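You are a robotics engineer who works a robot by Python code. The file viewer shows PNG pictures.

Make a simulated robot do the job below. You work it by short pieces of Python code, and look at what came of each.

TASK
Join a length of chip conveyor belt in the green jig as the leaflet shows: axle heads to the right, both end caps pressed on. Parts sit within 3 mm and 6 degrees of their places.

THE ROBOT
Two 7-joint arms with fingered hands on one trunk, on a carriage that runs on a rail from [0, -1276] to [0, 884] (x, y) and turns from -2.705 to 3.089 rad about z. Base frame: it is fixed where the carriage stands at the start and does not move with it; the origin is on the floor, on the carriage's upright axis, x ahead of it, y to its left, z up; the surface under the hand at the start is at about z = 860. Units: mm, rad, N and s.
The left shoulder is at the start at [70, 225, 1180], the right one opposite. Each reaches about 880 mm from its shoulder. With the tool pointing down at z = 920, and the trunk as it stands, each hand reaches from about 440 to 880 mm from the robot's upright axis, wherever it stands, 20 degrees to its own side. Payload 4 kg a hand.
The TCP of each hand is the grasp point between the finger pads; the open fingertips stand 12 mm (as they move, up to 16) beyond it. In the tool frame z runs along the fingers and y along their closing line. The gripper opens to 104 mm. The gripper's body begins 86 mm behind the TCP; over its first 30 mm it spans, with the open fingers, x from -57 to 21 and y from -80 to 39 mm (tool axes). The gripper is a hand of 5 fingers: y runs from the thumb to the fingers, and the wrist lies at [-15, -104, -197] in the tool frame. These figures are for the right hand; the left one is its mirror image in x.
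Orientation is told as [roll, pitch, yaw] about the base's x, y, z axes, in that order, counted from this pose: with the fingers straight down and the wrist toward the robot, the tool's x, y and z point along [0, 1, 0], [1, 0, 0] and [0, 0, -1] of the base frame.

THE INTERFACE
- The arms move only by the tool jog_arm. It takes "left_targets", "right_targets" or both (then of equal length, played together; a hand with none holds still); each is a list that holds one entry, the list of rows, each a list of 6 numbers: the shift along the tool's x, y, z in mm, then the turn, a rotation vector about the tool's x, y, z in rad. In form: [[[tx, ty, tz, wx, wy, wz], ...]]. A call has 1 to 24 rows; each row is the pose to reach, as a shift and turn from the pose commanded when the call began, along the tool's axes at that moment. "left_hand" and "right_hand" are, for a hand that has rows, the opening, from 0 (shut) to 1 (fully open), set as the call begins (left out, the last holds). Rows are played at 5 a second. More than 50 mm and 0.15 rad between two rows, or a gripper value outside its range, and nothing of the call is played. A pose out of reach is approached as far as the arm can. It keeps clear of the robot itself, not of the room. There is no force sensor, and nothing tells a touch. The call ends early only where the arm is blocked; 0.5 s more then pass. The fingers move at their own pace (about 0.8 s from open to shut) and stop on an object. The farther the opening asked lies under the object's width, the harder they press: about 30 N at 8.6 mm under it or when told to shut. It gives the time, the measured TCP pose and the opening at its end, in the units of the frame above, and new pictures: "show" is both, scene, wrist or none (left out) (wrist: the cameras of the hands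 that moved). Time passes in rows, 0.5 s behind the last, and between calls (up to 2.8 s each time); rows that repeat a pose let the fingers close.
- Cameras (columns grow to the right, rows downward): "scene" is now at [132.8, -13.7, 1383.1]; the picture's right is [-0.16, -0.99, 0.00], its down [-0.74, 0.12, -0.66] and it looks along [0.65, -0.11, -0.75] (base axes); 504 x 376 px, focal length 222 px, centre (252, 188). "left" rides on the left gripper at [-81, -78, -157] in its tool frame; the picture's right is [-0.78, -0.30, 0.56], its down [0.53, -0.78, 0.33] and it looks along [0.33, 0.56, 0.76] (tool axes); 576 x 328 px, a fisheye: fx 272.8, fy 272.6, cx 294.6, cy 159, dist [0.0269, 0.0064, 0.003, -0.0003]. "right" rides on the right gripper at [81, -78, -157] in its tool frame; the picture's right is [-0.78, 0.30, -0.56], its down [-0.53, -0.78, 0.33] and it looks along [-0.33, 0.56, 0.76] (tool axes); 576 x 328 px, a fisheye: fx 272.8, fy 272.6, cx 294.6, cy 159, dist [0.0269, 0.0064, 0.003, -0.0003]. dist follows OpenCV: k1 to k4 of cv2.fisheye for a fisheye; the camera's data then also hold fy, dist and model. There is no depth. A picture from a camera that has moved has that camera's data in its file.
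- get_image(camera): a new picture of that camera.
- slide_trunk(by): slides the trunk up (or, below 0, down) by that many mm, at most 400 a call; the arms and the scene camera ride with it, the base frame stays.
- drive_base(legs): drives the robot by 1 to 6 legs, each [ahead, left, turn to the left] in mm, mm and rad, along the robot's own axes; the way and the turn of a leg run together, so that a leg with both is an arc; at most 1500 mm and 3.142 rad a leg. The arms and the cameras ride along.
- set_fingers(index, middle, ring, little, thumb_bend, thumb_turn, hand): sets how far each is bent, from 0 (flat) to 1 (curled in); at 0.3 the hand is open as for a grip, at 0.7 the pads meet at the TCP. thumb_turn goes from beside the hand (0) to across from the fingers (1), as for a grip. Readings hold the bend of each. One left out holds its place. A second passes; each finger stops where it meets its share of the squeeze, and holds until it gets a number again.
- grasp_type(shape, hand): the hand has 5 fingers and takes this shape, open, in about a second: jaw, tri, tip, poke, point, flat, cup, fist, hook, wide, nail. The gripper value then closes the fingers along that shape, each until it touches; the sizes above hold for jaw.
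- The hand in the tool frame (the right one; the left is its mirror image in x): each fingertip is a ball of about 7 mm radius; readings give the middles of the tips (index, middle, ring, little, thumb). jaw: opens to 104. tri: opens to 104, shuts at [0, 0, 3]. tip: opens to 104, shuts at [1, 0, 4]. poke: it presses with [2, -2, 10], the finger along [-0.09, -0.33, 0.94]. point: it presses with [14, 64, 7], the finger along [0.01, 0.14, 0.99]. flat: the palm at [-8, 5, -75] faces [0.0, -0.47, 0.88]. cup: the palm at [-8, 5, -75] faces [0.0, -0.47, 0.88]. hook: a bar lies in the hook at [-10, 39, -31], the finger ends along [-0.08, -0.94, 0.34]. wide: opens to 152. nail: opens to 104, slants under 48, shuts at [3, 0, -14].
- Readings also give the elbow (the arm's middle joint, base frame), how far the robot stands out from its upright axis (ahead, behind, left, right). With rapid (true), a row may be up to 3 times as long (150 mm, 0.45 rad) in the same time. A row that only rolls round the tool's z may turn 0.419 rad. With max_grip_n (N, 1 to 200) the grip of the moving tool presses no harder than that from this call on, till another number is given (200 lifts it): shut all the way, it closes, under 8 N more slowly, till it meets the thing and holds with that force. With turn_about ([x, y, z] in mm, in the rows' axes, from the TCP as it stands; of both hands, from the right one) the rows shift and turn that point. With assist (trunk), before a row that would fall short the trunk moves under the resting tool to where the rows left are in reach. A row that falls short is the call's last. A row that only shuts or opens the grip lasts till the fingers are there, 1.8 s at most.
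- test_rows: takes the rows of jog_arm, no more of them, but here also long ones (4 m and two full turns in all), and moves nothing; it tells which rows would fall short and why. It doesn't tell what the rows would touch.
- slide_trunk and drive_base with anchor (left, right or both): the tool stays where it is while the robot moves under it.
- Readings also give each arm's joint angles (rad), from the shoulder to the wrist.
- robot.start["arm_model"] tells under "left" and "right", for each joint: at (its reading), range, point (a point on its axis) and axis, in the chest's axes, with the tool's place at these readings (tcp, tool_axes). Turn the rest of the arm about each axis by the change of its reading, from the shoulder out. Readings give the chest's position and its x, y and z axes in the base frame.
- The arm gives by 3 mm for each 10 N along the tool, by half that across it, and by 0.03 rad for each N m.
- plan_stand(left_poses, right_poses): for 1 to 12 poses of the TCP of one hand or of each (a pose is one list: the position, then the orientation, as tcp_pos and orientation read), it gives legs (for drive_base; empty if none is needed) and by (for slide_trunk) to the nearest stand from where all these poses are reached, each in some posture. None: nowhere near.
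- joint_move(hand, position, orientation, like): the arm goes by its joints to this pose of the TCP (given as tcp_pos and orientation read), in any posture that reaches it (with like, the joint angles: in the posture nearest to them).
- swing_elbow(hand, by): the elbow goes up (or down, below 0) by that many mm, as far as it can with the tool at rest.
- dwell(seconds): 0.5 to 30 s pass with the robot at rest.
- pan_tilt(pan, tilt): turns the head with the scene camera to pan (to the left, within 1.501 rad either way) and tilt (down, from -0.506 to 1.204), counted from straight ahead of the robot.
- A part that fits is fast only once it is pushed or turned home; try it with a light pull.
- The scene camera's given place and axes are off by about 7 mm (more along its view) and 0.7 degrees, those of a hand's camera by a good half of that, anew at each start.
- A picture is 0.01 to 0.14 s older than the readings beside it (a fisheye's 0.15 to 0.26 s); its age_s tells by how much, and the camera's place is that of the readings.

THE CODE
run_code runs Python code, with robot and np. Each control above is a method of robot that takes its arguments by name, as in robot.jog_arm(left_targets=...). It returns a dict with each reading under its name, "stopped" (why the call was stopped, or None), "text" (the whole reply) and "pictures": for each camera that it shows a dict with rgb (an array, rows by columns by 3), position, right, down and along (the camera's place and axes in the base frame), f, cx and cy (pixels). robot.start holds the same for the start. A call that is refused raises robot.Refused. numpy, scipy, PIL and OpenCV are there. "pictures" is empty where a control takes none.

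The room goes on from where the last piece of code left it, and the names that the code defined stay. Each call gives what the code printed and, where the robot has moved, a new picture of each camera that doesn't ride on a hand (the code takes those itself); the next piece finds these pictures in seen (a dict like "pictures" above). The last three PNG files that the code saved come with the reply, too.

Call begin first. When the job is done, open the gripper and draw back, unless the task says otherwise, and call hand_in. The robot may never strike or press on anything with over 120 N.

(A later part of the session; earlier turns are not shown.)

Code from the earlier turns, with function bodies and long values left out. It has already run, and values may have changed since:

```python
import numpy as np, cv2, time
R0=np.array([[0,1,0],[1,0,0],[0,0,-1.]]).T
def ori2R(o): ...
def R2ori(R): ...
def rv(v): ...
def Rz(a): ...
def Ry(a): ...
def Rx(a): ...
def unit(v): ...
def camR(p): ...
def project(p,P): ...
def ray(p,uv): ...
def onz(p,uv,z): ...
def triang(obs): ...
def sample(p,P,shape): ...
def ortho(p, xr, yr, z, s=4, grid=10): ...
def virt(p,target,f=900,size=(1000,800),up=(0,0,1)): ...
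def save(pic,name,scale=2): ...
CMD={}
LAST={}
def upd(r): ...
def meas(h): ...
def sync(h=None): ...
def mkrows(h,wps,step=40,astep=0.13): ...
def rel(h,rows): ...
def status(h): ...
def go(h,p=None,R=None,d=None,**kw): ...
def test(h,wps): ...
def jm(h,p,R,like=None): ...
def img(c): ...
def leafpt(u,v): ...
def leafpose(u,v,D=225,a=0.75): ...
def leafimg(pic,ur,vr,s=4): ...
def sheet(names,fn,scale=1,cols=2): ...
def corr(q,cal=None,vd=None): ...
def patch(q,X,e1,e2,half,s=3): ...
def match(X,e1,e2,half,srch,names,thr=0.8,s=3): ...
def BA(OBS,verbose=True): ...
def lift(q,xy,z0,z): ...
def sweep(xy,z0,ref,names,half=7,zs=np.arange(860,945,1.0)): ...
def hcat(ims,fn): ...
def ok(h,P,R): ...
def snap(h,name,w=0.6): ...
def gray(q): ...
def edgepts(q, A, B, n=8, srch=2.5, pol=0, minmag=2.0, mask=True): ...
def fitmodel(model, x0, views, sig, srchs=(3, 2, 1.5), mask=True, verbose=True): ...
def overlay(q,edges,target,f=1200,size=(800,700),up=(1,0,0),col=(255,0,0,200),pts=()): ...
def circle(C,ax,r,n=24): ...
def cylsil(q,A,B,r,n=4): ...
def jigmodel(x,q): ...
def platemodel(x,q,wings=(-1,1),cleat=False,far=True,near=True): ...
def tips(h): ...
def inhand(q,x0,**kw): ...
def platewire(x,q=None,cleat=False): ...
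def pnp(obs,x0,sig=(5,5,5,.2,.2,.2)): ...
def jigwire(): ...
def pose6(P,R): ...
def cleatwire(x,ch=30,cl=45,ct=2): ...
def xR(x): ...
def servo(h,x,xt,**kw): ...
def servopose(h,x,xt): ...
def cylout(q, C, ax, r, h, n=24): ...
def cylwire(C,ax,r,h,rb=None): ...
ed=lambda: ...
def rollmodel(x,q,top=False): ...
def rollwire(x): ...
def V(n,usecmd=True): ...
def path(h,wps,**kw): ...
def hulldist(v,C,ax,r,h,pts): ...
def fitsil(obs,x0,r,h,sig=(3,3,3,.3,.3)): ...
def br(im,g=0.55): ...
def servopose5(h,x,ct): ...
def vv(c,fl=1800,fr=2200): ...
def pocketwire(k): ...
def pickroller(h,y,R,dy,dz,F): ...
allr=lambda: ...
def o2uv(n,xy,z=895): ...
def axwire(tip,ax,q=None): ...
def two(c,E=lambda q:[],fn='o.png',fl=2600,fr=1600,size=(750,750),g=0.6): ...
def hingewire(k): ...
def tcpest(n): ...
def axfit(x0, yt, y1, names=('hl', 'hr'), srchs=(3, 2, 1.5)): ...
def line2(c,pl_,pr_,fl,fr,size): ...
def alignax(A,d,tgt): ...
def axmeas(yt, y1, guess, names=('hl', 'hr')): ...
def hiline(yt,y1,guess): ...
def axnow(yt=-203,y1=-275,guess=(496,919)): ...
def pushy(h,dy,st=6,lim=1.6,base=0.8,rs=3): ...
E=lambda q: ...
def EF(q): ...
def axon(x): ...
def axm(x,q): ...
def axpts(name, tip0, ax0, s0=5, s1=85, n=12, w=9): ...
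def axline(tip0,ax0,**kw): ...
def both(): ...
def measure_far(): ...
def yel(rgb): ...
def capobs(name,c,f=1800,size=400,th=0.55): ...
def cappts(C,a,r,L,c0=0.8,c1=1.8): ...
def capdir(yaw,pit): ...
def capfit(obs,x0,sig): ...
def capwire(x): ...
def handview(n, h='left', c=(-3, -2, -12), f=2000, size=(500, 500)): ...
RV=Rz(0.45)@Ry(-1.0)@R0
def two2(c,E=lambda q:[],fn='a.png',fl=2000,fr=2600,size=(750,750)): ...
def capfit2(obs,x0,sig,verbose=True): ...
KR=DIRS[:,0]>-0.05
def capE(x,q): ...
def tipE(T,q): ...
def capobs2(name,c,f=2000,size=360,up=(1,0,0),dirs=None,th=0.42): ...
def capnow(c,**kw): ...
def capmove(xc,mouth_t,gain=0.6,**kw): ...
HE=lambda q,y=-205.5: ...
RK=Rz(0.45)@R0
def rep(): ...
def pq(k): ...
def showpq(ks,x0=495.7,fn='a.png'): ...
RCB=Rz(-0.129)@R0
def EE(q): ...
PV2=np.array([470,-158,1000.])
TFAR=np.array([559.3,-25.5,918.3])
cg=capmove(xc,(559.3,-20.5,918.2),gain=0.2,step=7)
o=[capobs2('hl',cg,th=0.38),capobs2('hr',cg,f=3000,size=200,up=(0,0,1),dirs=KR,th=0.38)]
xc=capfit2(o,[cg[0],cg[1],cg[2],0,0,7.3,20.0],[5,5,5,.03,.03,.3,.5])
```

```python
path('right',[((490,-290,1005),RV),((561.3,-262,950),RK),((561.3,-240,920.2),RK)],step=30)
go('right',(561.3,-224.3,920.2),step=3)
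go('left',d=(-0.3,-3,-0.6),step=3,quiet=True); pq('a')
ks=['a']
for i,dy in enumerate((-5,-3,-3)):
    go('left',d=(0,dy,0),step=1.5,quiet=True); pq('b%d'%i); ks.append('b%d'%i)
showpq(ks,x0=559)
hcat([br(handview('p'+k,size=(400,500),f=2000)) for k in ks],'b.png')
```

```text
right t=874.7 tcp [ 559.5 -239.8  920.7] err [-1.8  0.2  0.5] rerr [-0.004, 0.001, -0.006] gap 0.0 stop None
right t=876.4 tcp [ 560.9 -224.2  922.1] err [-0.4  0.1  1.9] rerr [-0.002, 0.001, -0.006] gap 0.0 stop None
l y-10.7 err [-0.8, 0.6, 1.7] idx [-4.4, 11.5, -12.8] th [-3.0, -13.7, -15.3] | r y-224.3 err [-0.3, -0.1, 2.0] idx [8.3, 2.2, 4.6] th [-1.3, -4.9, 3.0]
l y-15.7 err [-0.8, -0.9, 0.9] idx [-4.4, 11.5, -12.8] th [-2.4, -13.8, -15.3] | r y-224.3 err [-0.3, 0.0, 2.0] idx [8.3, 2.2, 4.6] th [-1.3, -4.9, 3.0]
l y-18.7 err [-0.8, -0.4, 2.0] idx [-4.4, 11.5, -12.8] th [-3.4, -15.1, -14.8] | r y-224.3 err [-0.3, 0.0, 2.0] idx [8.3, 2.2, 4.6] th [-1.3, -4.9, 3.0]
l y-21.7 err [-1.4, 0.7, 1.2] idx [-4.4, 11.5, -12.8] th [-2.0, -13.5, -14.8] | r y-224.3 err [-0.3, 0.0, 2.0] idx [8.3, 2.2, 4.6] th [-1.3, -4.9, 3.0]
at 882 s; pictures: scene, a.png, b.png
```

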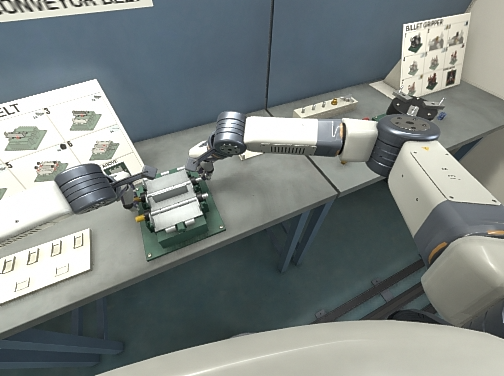

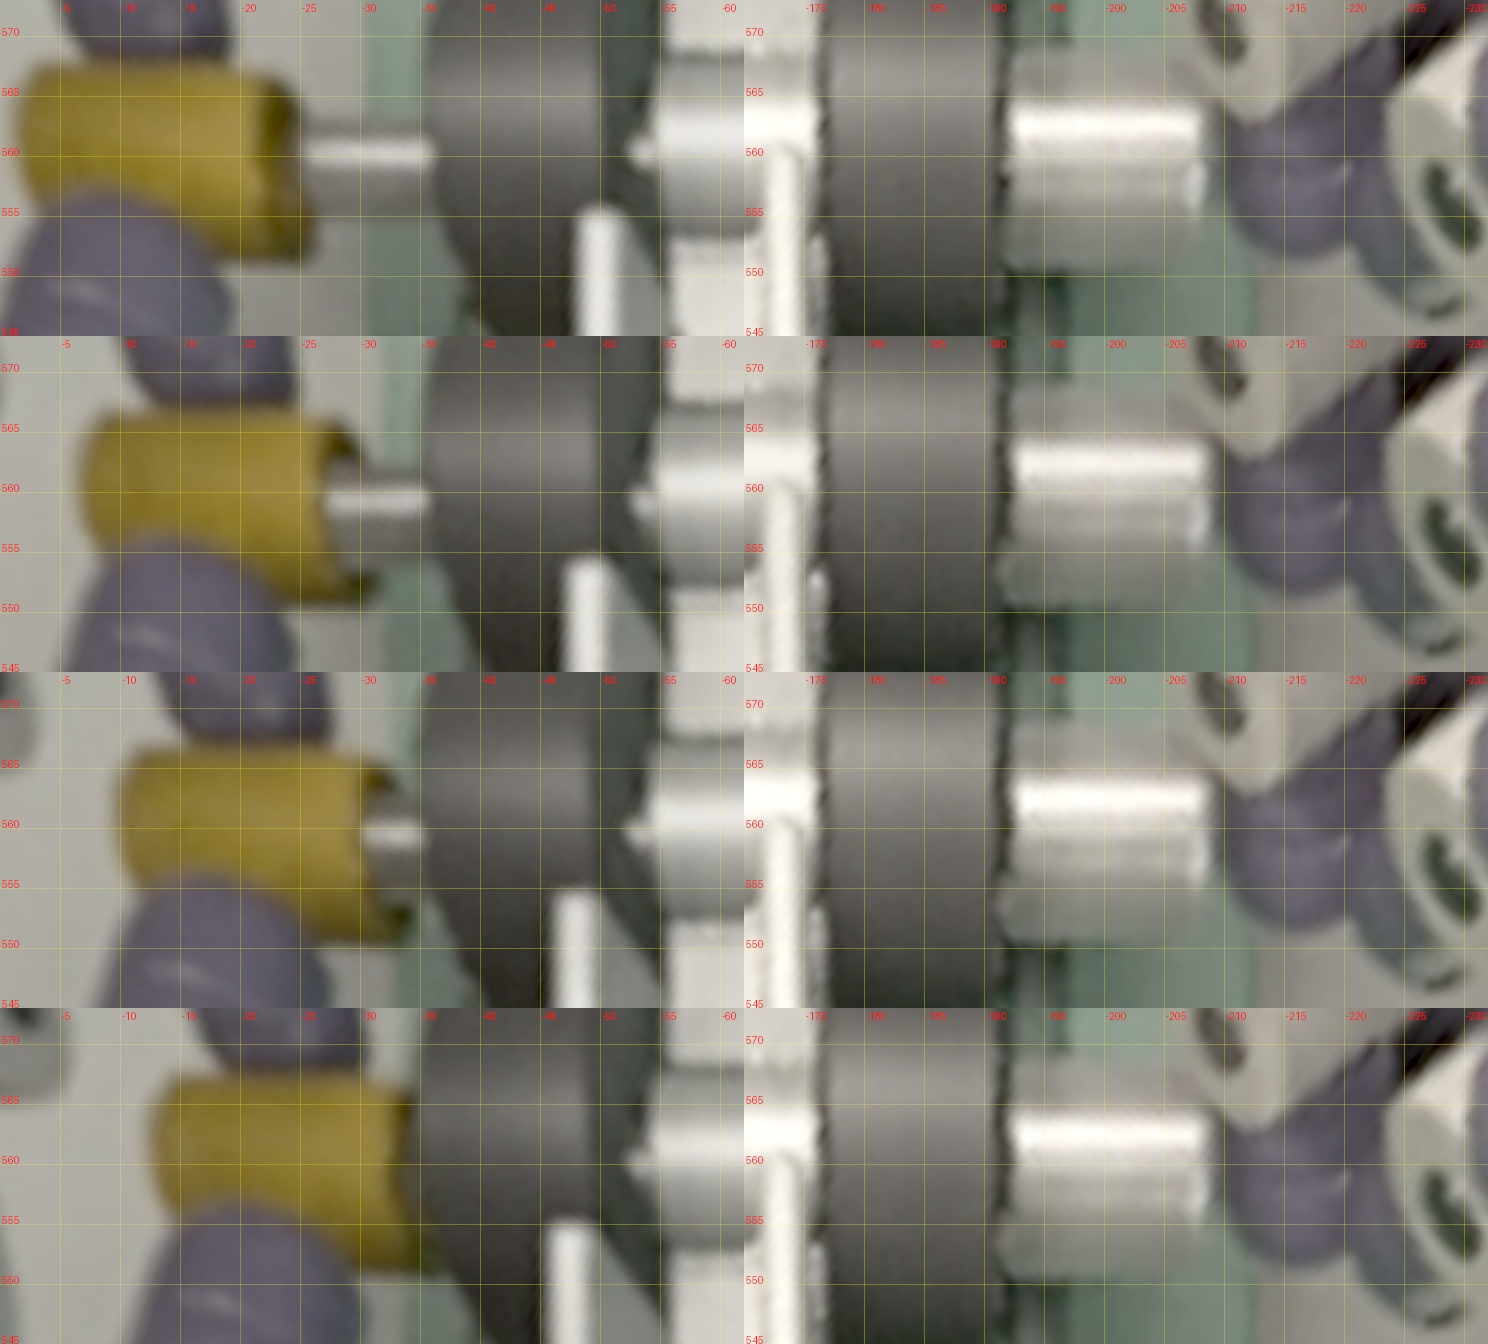

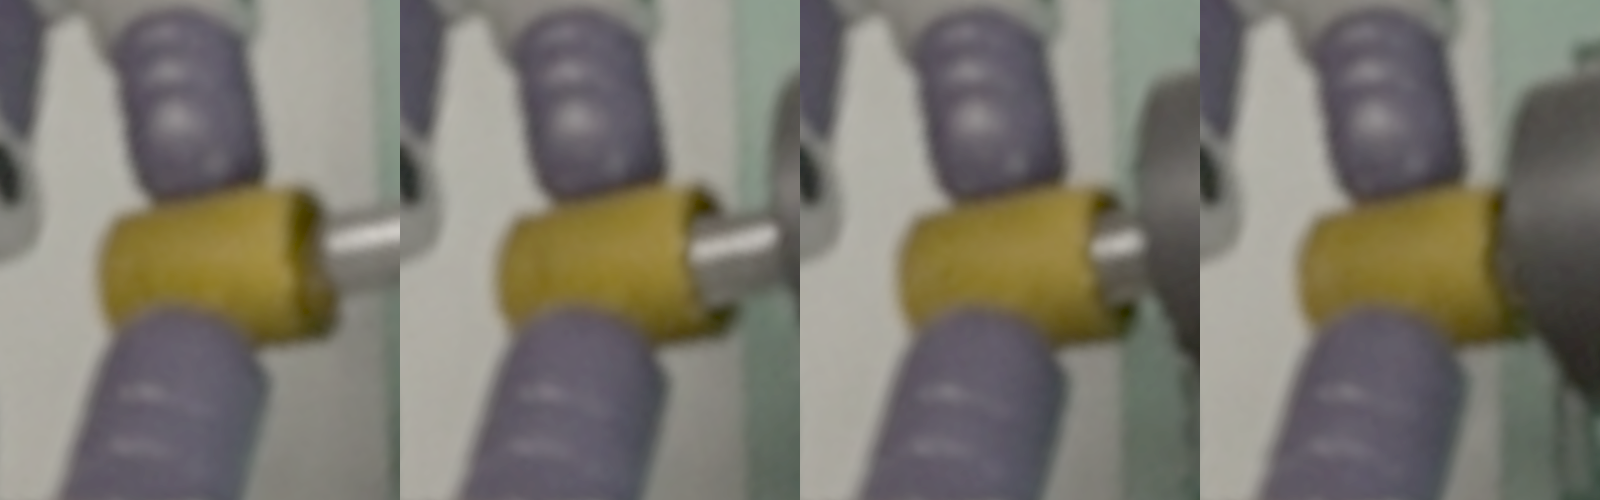

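```python
ks=[]
for i,dy in enumerate((-2,-2,-2,-2)):
    go('left',d=(0,dy,0),step=1,quiet=True); pq('c%d'%i); ks.append('c%d'%i)
showpq(ks,x0=559)
hcat([br(handview('p'+k,size=(400,500),f=2000)) for k in ks],'b.png')
```

```text
l y-23.7 err [-1.1, 1.3, 0.9] idx [-4.4, 11.5, -12.8] th [-3.3, -13.8, -14.5] | r y-224.3 err [-0.3, 0.0, 2.0] idx [8.3, 2.2, 4.6] th [-1.3, -4.9, 3.0]
l y-25.7 err [-0.8, 0.2, 2.7] idx [-4.6, 10.4, -13.3] th [-2.0, -13.4, -14.8] | r y-224.3 err [-0.3, -0.1, 2.0] idx [8.3, 2.2, 4.6] th [-1.3, -4.9, 3.0]
l y-27.7 err [-0.5, 1.6, 1.0] idx [-4.6, 10.4, -13.3] th [-2.7, -13.3, -14.6] | r y-224.3 err [-0.5, -0.4, 1.9] idx [8.3, 2.2, 4.6] th [-1.3, -4.9, 3.0]
l y-29.7 err [-1.0, 2.3, 1.9] idx [-4.6, 10.4, -13.3] th [-2.7, -13.3, -14.6] | r y-224.3 err [-0.5, -0.9, 1.9] idx [8.3, 2.2, 4.6] th [-1.3, -4.9, 3.0]
at 890 s; pictures: scene, a.png, b.png
```

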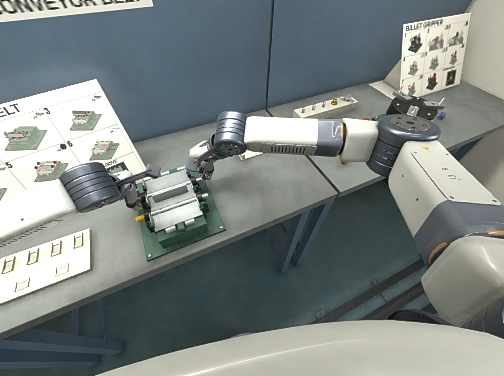

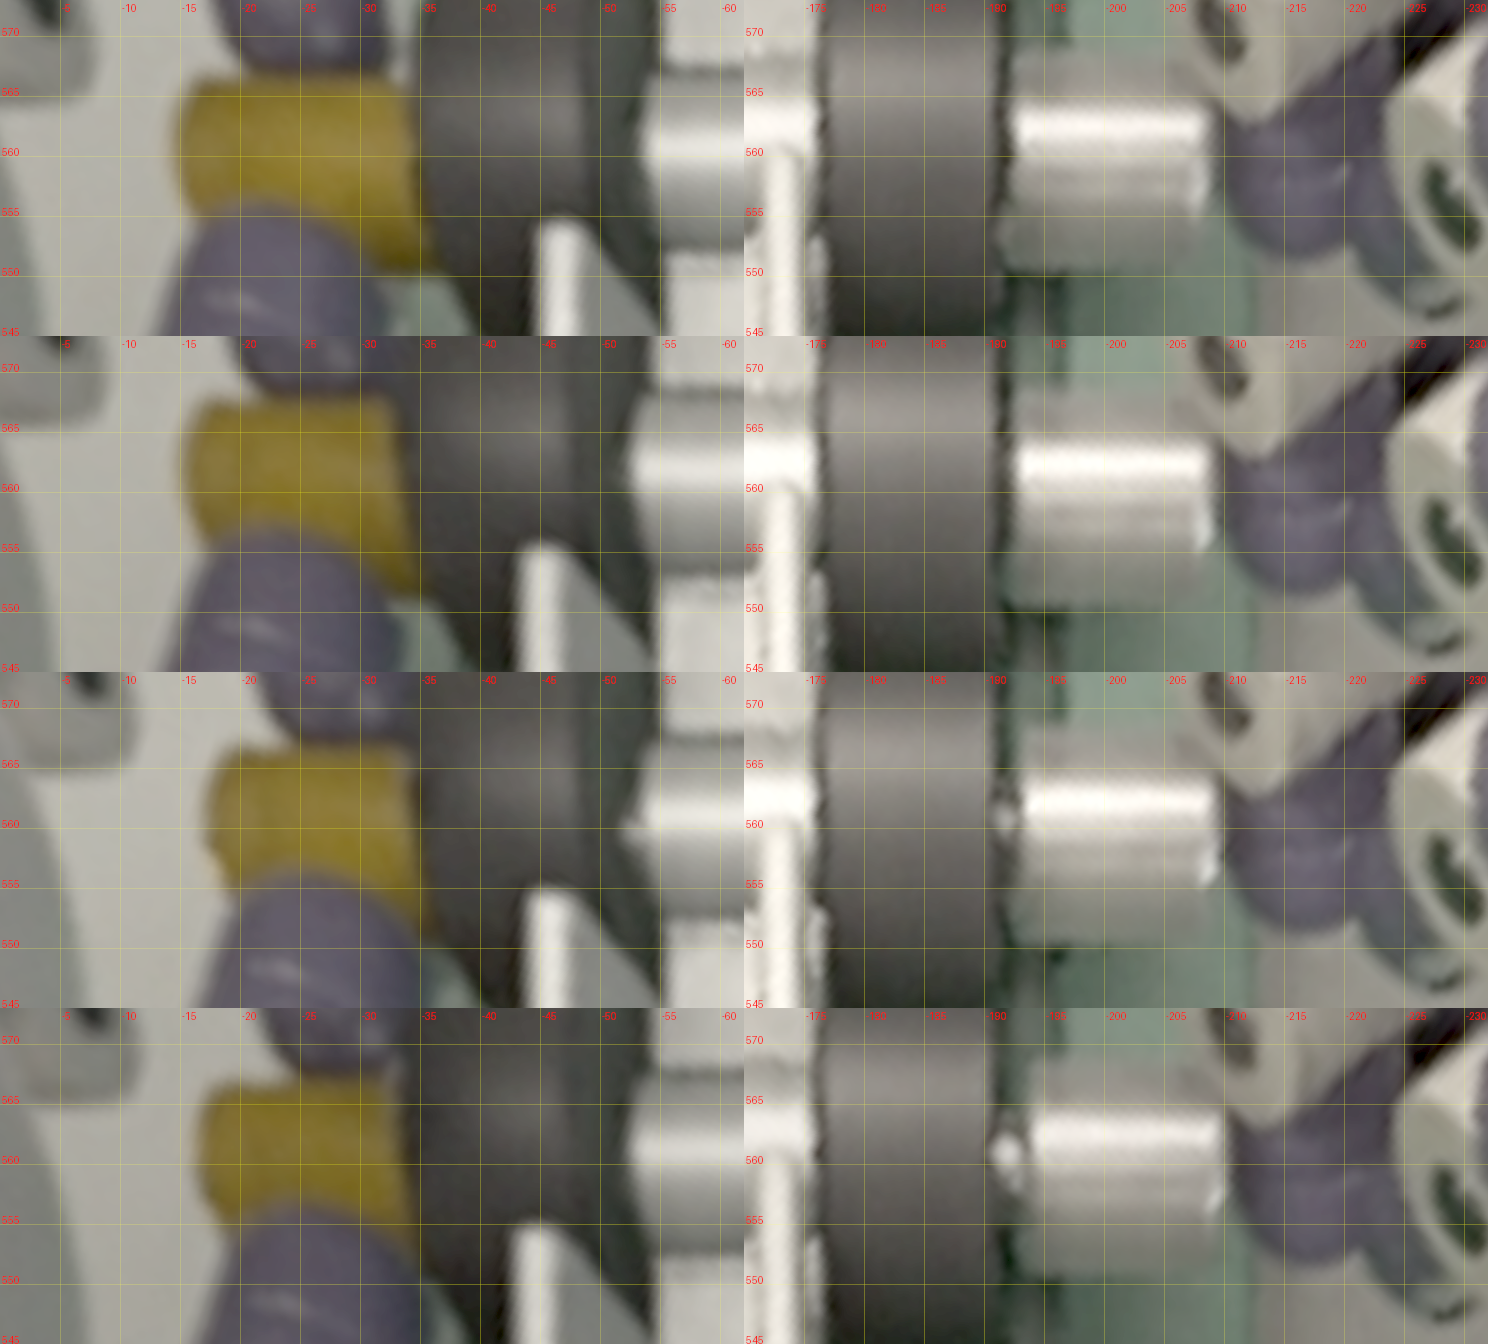

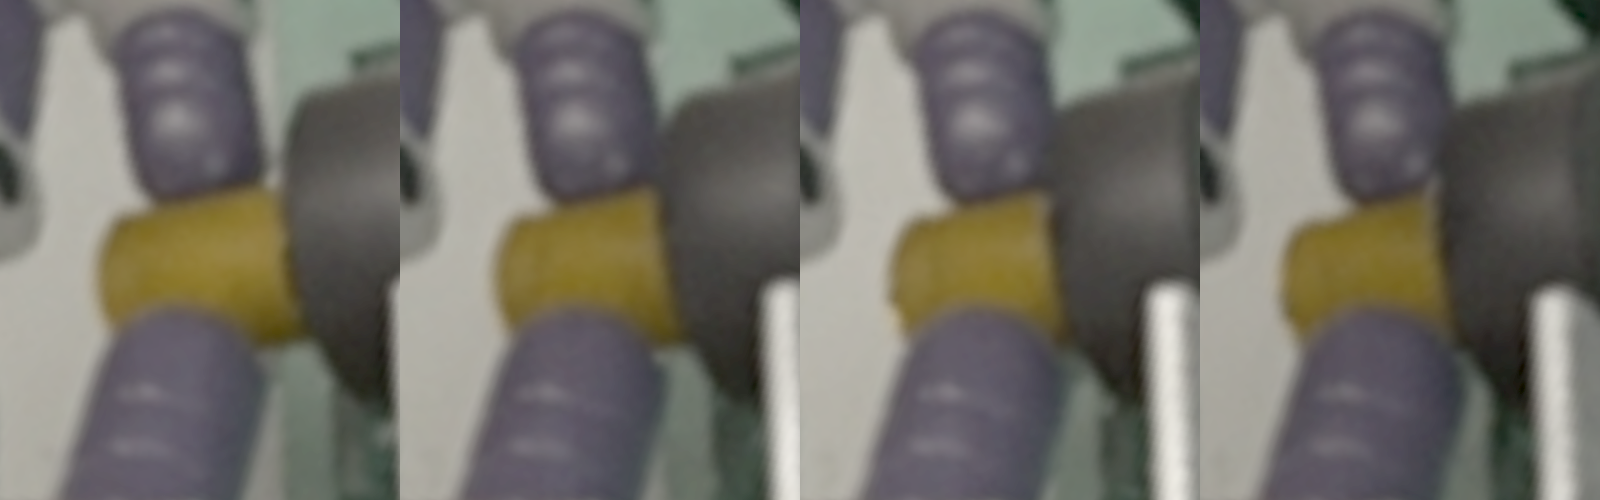

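```python
ks=['c3']
for i,dy in enumerate((4,3,3)):
    go('left',d=(0,dy,0),step=1.4,quiet=True); pq('d%d'%i); ks.append('d%d'%i)
showpq(ks,x0=559)
hcat([br(handview('p'+k,size=(400,500),f=2000)) for k in ks],'b.png')
```

```text
l y-25.7 err [-1.3, -0.5, 1.2] idx [-3.2, 10.6, -13.3] th [-2.7, -13.3, -14.6] | r y-224.3 err [-1.1, 0.7, 2.4] idx [8.3, 2.2, 4.6] th [-1.3, -4.9, 3.0]
l y-22.7 err [-0.5, -2.1, 0.5] idx [-4.1, 9.8, -13.8] th [-2.7, -13.3, -14.6] | r y-224.3 err [-0.3, 0.0, 1.6] idx [8.3, 2.2, 4.6] th [-1.3, -4.9, 3.0]
l y-19.7 err [0.2, 0.4, 0.4] idx [-4.1, 9.8, -13.8] th [-2.7, -13.3, -14.6] | r y-224.3 err [0.1, -0.7, 2.3] idx [8.3, 2.2, 4.6] th [-1.3, -4.9, 3.0]
at 896 s; pictures: scene, a.png, b.png
```

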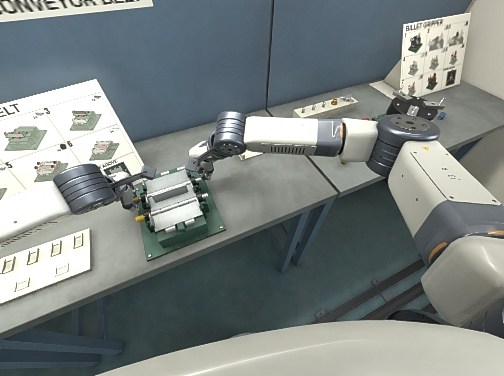

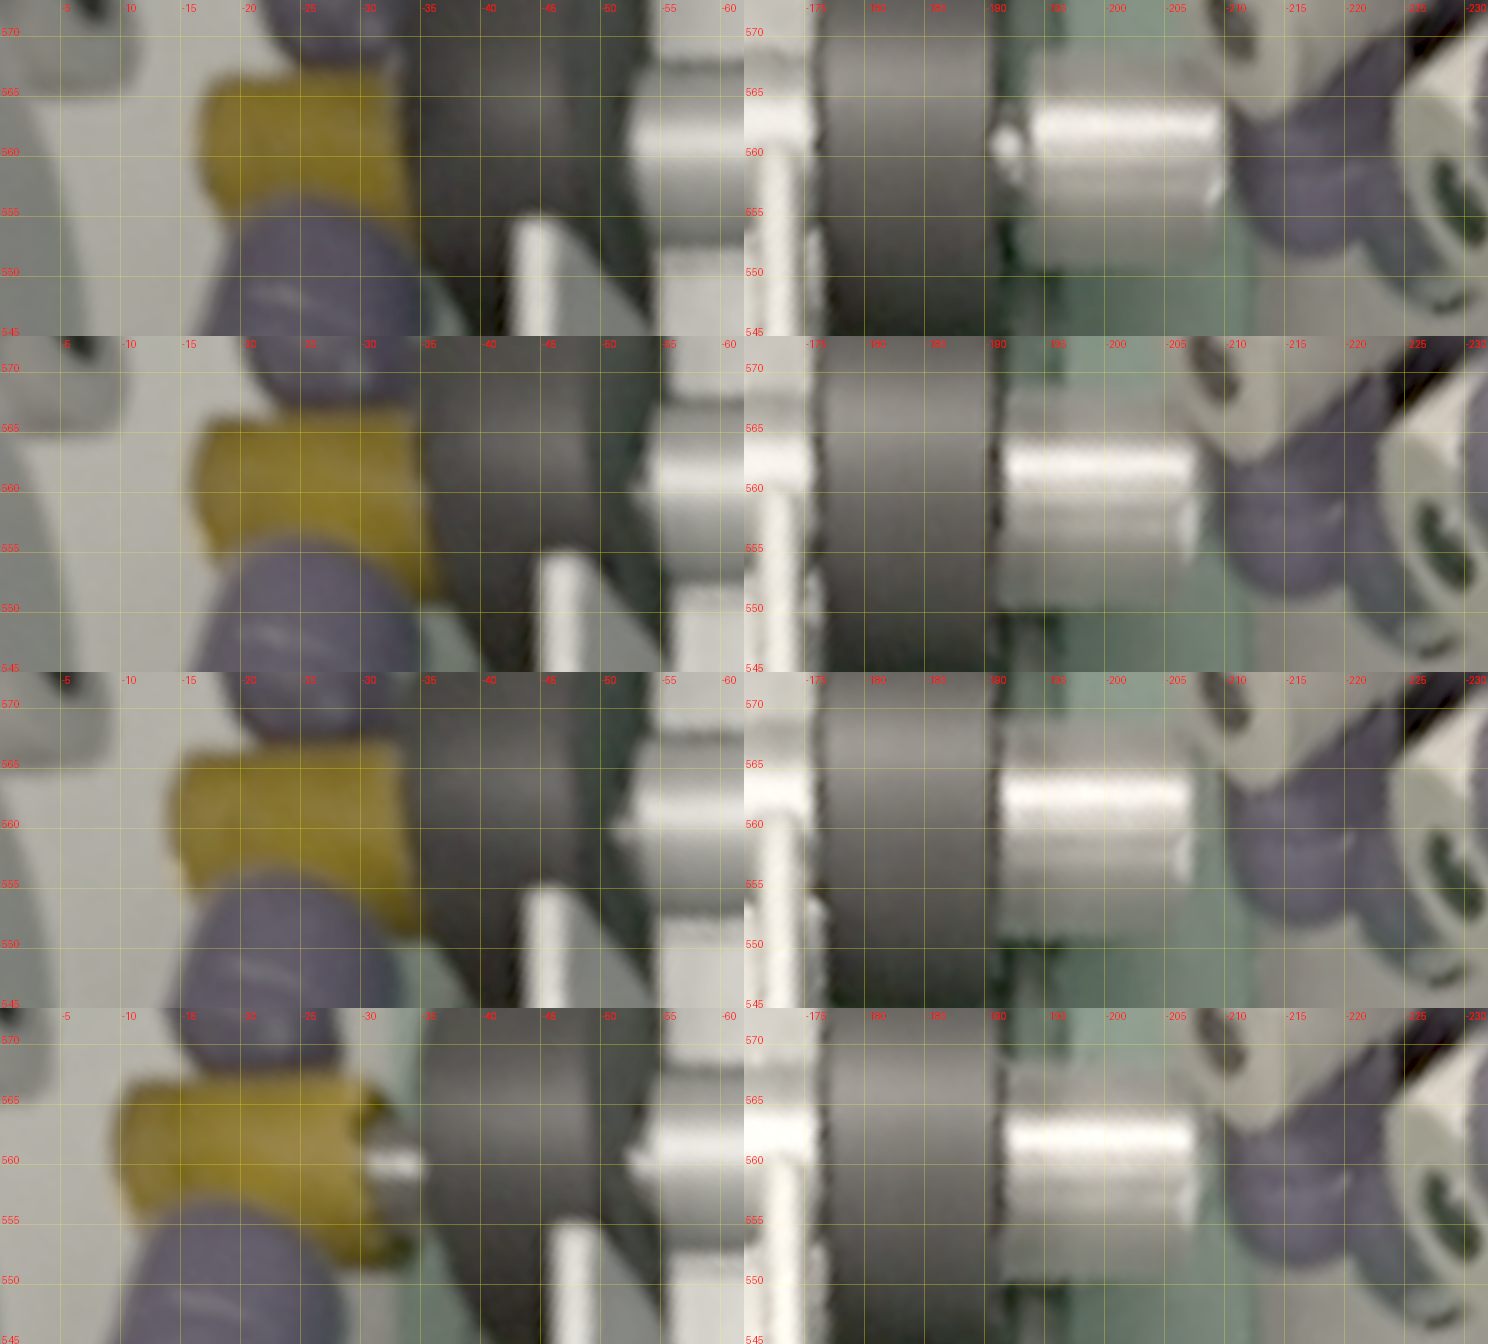

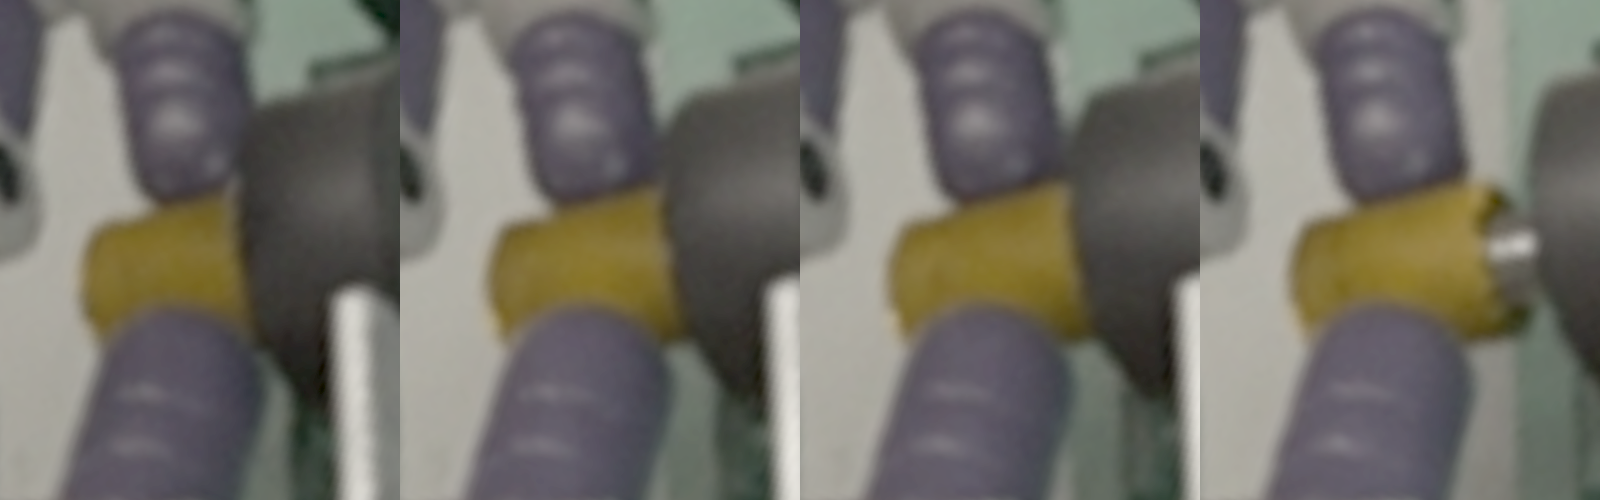

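```python
go('left',d=(0,-10,0),step=1.4,quiet=True); pq('e')
go('left',d=(0,2.5,0),step=1.3,quiet=True)
go('left',d=(0,0,0),grip=0.2); upd(robot.dwell(seconds=0.5))
go('left',d=(0,32,0),step=8,quiet=True)
go('left',(557,35,935),R0,step=15,quiet=True)
go('right',d=(0,1,0),step=1,quiet=True)
pq('f')
go('right',d=(0,-20,0),step=10,quiet=True)
go('left',d=(0,0,0),grip=0.3,max_grip_n=200,quiet=True)
upd(robot.grasp_type(shape='tri',hand='left'))
go('left',d=(0,0,0),grip=0.0,max_grip_n=25,quiet=True)
go('right',d=(0,0,0),grip=0.0,max_grip_n=25,quiet=True); upd(robot.dwell(seconds=4))
print(LAST['left_fingertips']); print(LAST['right_fingertips'])
upd(robot.dwell(seconds=2)); print(LAST['left_fingertips']); print(LAST['right_fingertips'])
showpq(['e','f'],x0=559)
```

```text
l y-29.7 err [-1.0, 1.7, 1.1] idx [-3.5, 11.7, -13.7] th [-2.2, -14.0, -15.0] | r y-224.3 err [-0.2, -0.7, 1.9] idx [8.3, 2.2, 4.6] th [-1.3, -4.9, 3.0]
left t=902.7 tcp [560.9 -25.6 909. ] err [-0.25  1.57  1.8 ] rerr [-0.002, -0.006, -0.003] gap 22.2 stop None
l y35.0 err [-1.3, 1.4, 0.6] idx [-2.3, 18.3, -14.2] th [-2.1, -18.8, -14.9] | r y-223.3 err [0.0, -0.4, 1.4] idx [8.3, 2.2, 4.6] th [-1.3, -4.9, 3.0]
[[-9.3, 0.0, 2.0], [10.2, -6.3, -1.3], [24.9, -3.6, -65.3], [36.9, -5.4, -69.5], [-2.2, 12.6, -3.5]]
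[[8.9, 0.3, 4.7], [-9.4, 1.1, 2.5], [-25.3, -4.3, -66.6], [-37.1, -4.7, -69.6], [-0.4, -0.6, 1.3]]
[[-9.3, 0.0, 2.0], [10.2, -6.3, -1.3], [24.9, -3.6, -65.3], [36.9, -5.4, -69.5], [-2.2, 12.6, -3.5]]
[[8.9, 0.3, 4.7], [-9.4, 1.1, 2.5], [-25.3, -4.3, -66.6], [-37.1, -4.7, -69.6], [-0.4, -0.6, 1.3]]
at 921 s; pictures: scene, a.png
```

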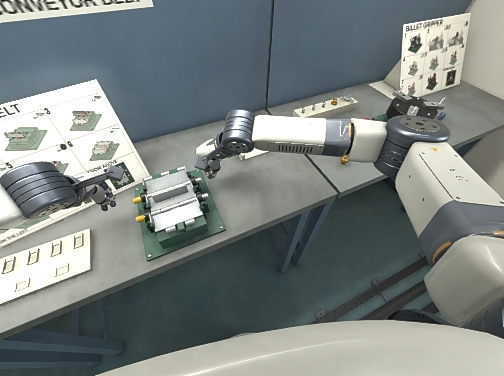

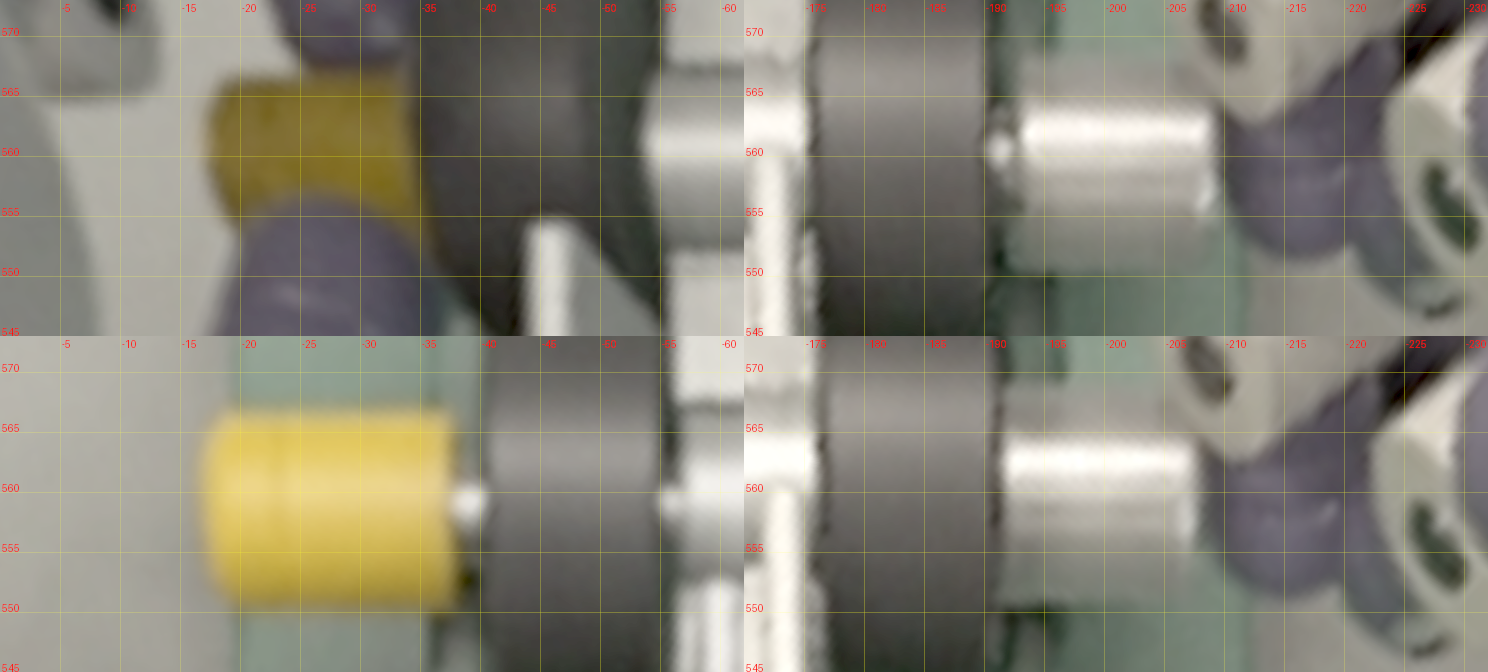

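```python
def go2(dl,dr,n=2):
    rl=[(CMD['left'][0]+np.array(dl,float)*(i+1)/n,CMD['left'][1]) for i in range(n)]
    rr=[(CMD['right'][0]+np.array(dr,float)*(i+1)/n,CMD['right'][1]) for i in range(n)]
    r=upd(robot.jog_arm(left_targets=[rel('left',rl)],right_targets=[rel('right',rr)]))
    CMD['left']=rl[-1]; CMD['right']=rr[-1]
    if r['stopped']: print('STOPPED',r['stopped']); sync()
    return r
go('right',(563.8,-236,921.2),step=10,quiet=True); go('right',(563.8,-224,921.2),step=4,quiet=True)
go('left',(559.7,10,919.2),step=12,quiet=True); go('left',(559.7,-1,919.2),step=4,quiet=True)
pq('g0'); ks=['g0']
for i in range(3):
    r=go2((0,-2,0),(0,1.7,0)); pq('g%d'%(i+1)); ks.append('g%d'%(i+1))
    if r['stopped']: break
showpq(ks,x0=559)
```

```text
l y-1.0 err [-1.2, 1.2, 0.1] idx [-9.3, 0.0, 2.0] th [-2.2, 12.6, -3.5] | r y-224.0 err [-1.3, 0.3, 2.2] idx [8.9, 0.3, 4.7] th [-0.4, -0.6, 1.3]
l y-3.0 err [-1.6, 0.7, 0.9] idx [-9.3, 0.0, 2.0] th [-1.3, 11.3, -3.2] | r y-222.3 err [-0.6, 0.4, 1.7] idx [7.4, 2.1, 3.6] th [-2.0, -1.2, 1.1]
l y-5.0 err [-0.6, 1.6, 0.2] idx [-8.8, 0.5, 0.8] th [-1.3, 11.3, -3.2] | r y-220.6 err [-0.8, -1.5, 2.1] idx [8.2, 1.2, 2.4] th [-1.2, 0.8, 0.9]
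l y-7.0 err [-0.3, 3.2, 0.0] idx [-8.8, 0.5, 0.8] th [-1.3, 11.3, -3.2] | r y-218.9 err [-0.4, -3.0, 1.9] idx [8.2, 1.2, 2.4] th [-1.2, 0.8, 0.9]
at 929 s; pictures: scene, a.png
```

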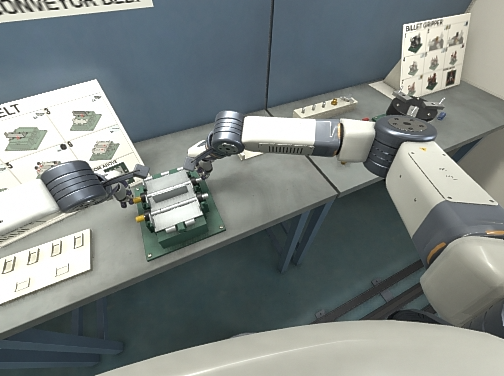

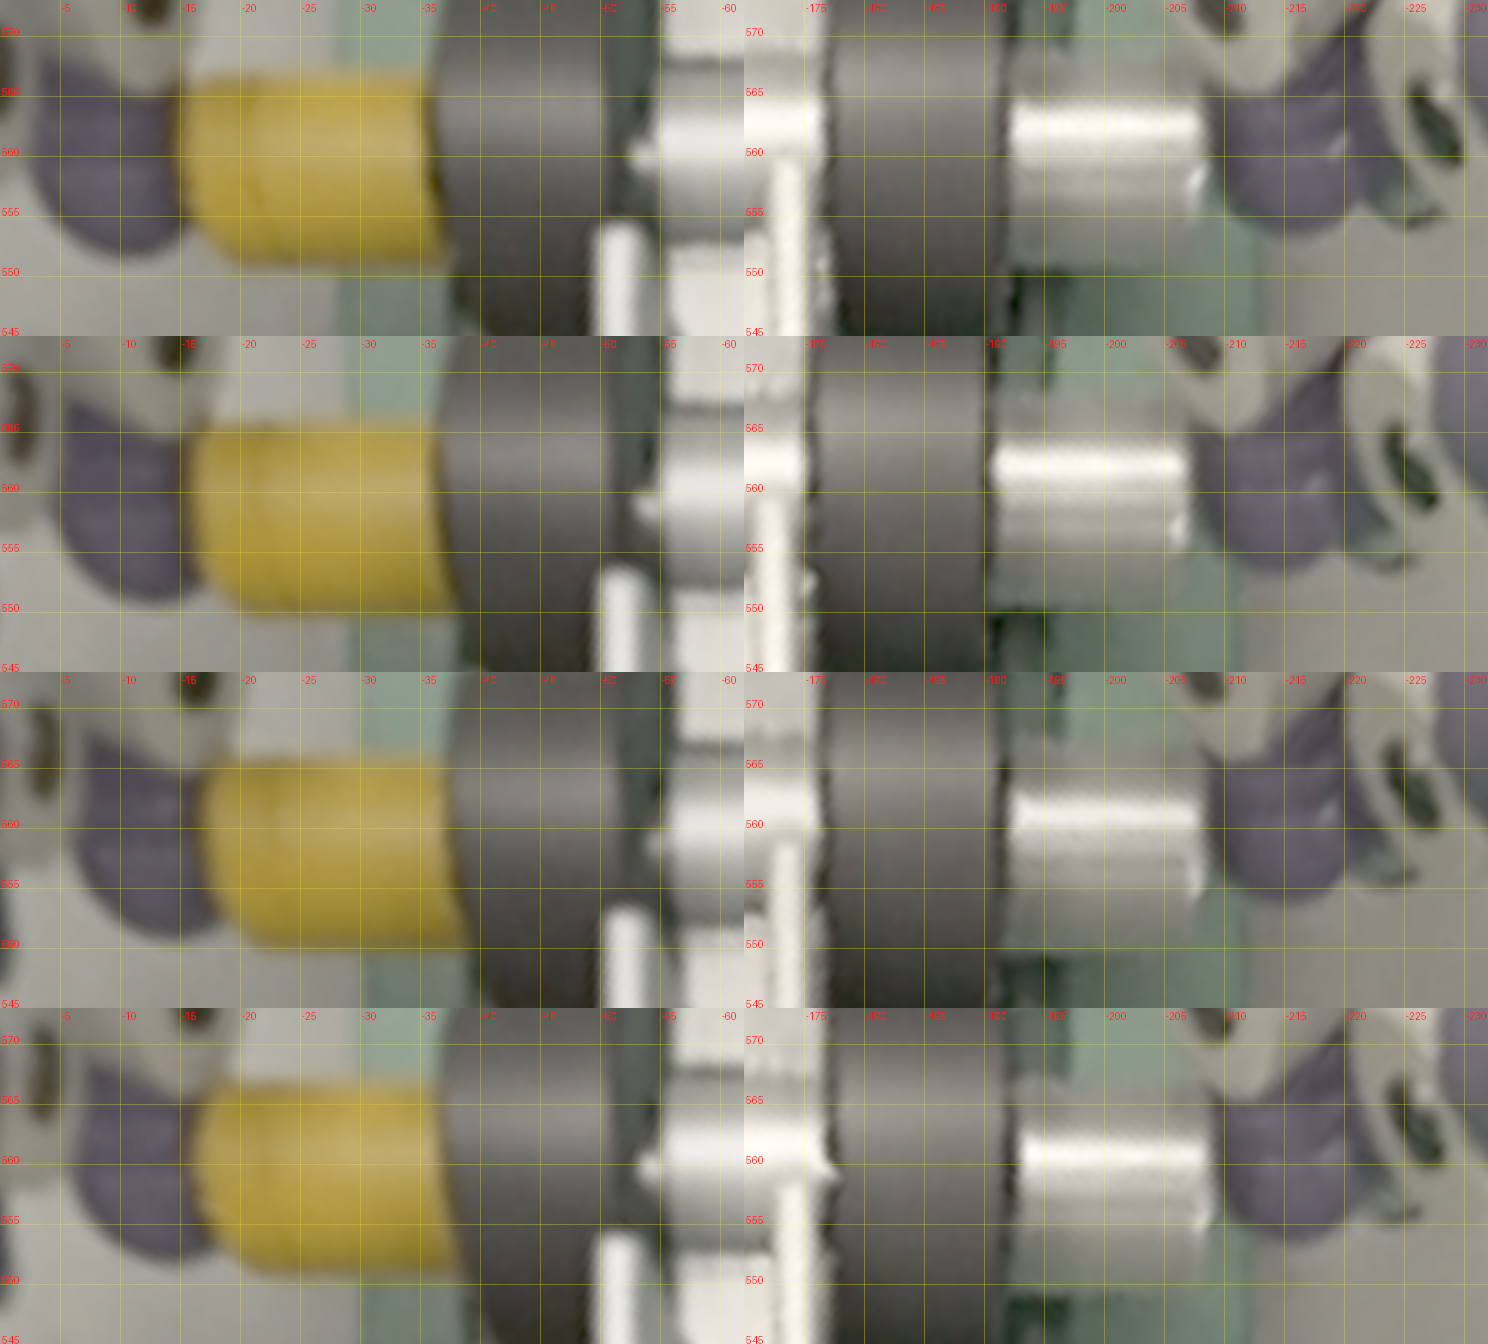

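```python
ks=['g3']
for i in range(3):
    r=go2((0,-1.5,0),(0.7,1.6,0)); pq('h%d'%i); ks.append('h%d'%i)
    e=meas('left')[0]-CMD['left'][0]
    if r['stopped'] or abs(e[1])>7.5: break
showpq(ks,x0=559)
```

```text
l y-8.5 err [0.0, 4.5, -0.2] idx [-8.8, 0.5, 0.8] th [-0.5, 11.0, -2.8] | r y-217.3 err [0.7, -5.4, 2.0] idx [7.4, -1.2, 2.6] th [0.2, 0.3, 1.3]
l y-10.0 err [0.0, 6.2, 0.2] idx [-9.3, -0.9, 0.9] th [-0.5, 11.0, -2.8] | r y-215.7 err [0.5, -5.6, 1.4] idx [8.6, -2.6, 2.2] th [-1.2, 0.2, -0.2]
l y-11.5 err [-0.2, 6.0, 0.8] idx [-9.3, -0.9, 0.9] th [-0.5, 11.0, -2.8] | r y-214.1 err [1.3, -6.6, 1.5] idx [6.8, -3.5, 0.9] th [-1.4, 2.8, 0.8]
at 934 s; pictures: scene, a.png
```

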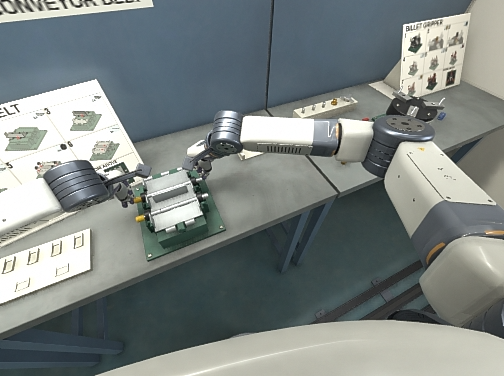

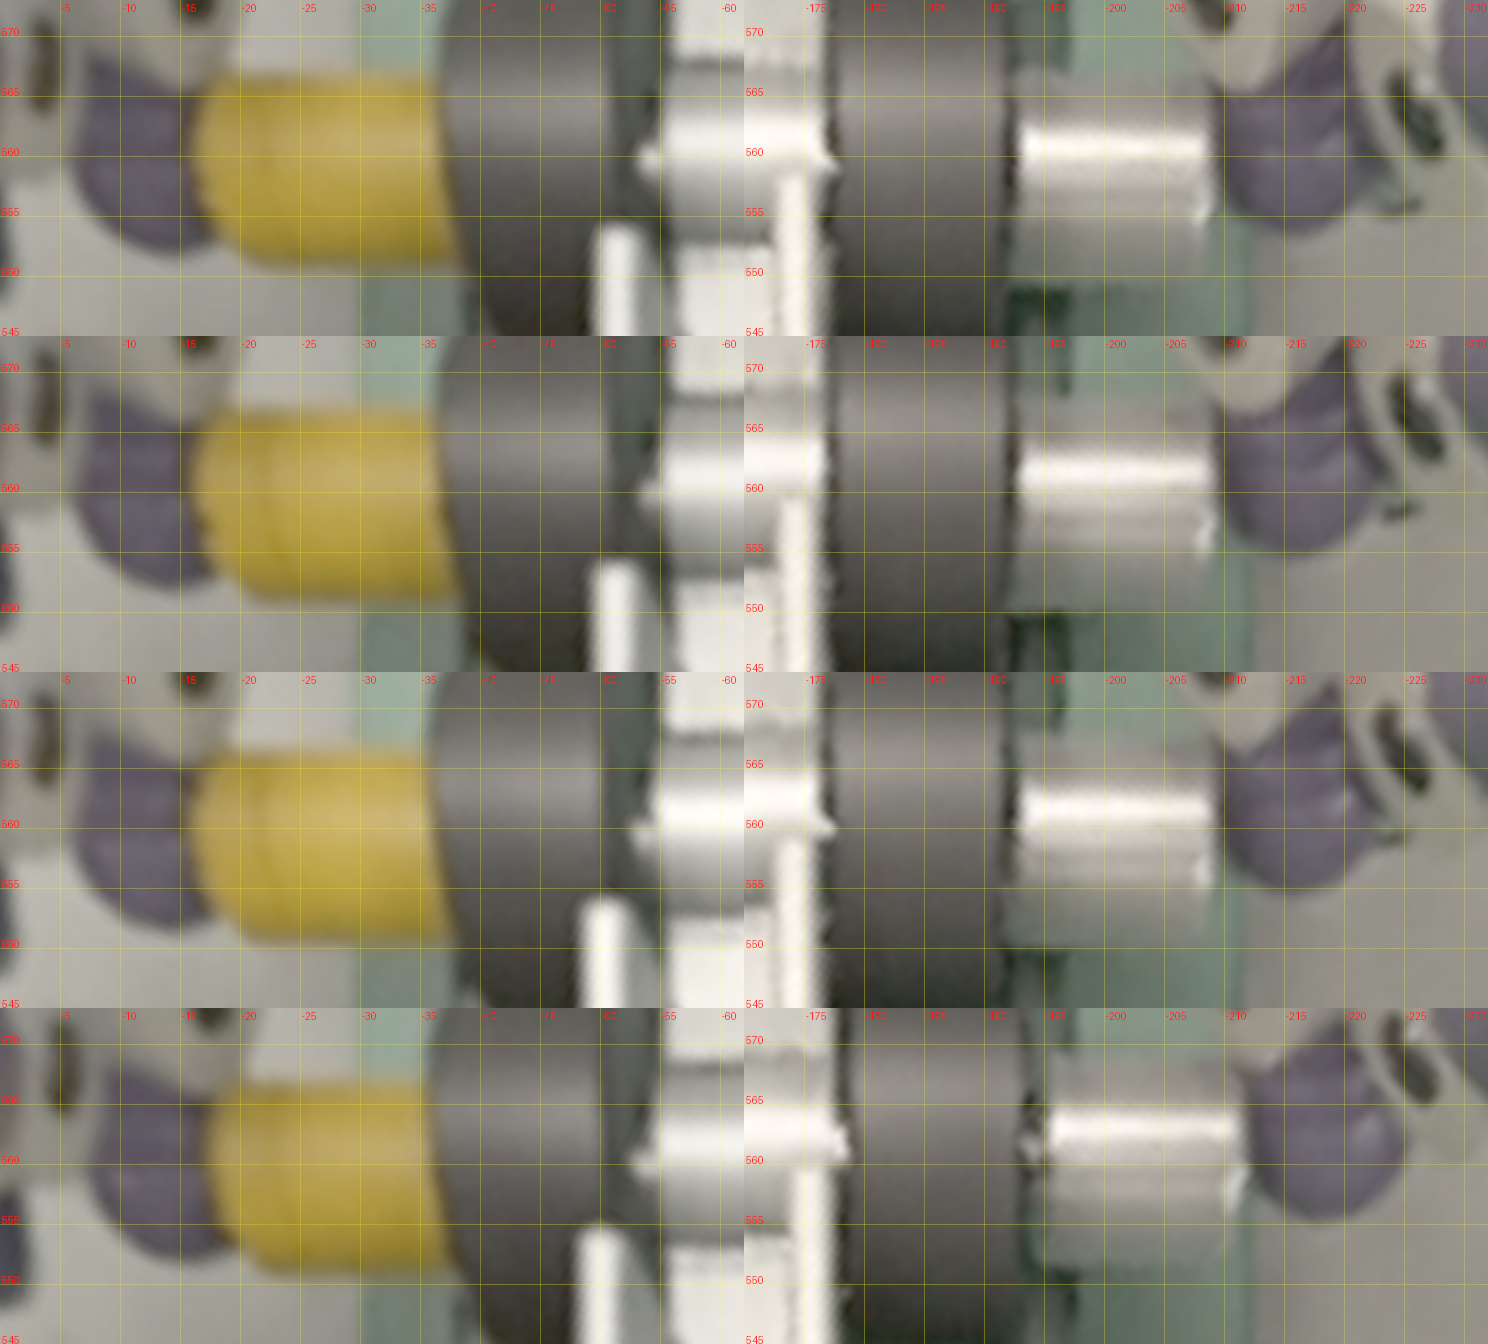

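```python
go2((0,4.5,0),(-1,-7,0),n=4); pq('i0')
go2((0,2,0),(-0.5,-4,0),n=3); pq('i1')
go2((0,14,0),(0,-14,0),n=3)
print(LAST['left_fingertips'][0],LAST['right_fingertips'][0])
il=CMD['left'][1]@np.array(LAST['left_fingertips'][0]); ir=CMD['right'][1]@np.array(LAST['right_fingertips'][0])
PL=np.array([495.9,0,918.3])-il+np.array([0.8,0,-0.6]); PR=np.array([496.2,0,918.3])-ir+np.array([0.6,0,-1.9])
print(PL,PR)
go('left',(PL[0],12,PL[2]),step=20,quiet=True); go('right',(PR[0],-240,PR[2]),step=20,quiet=True)
go('left',(PL[0],-1,PL[2]),step=4,quiet=True); go('right',(PR[0],-224.5,PR[2]),step=4,quiet=True)
pq('j0')
showpq(['i0','i1'],x0=559); showpq(['j0'],fn='b.png')
```

```text
l y-7.0 err [-0.4, 1.9, -0.2] idx [-9.3, -1.0, 0.0] th [-1.9, 12.6, -2.4] | r y-221.1 err [-0.4, -1.2, 0.5] idx [6.9, -3.3, 1.6] th [-0.5, 3.4, -0.6]
l y-5.0 err [-1.0, 0.9, 1.6] idx [-6.0, 0.6, 1.4] th [0.6, 13.2, -4.3] | r y-225.1 err [-1.4, 0.4, 2.4] idx [6.9, -3.3, 1.6] th [-0.5, 3.4, -0.6]
[-6.0, 0.6, 1.4] [6.9, -3.3, 1.6]
[496.1   6.  919.1] [502.77  -4.78 918.  ]
l y-1.0 err [-1.0, 1.4, 1.1] idx [-6.0, 0.6, 1.4] th [0.6, 13.2, -4.3] | r y-224.5 err [-1.3, -0.1, 2.2] idx [6.9, -3.3, 1.6] th [-0.5, 3.4, -0.6]
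at 947 s; pictures: scene, a.png, b.png
```

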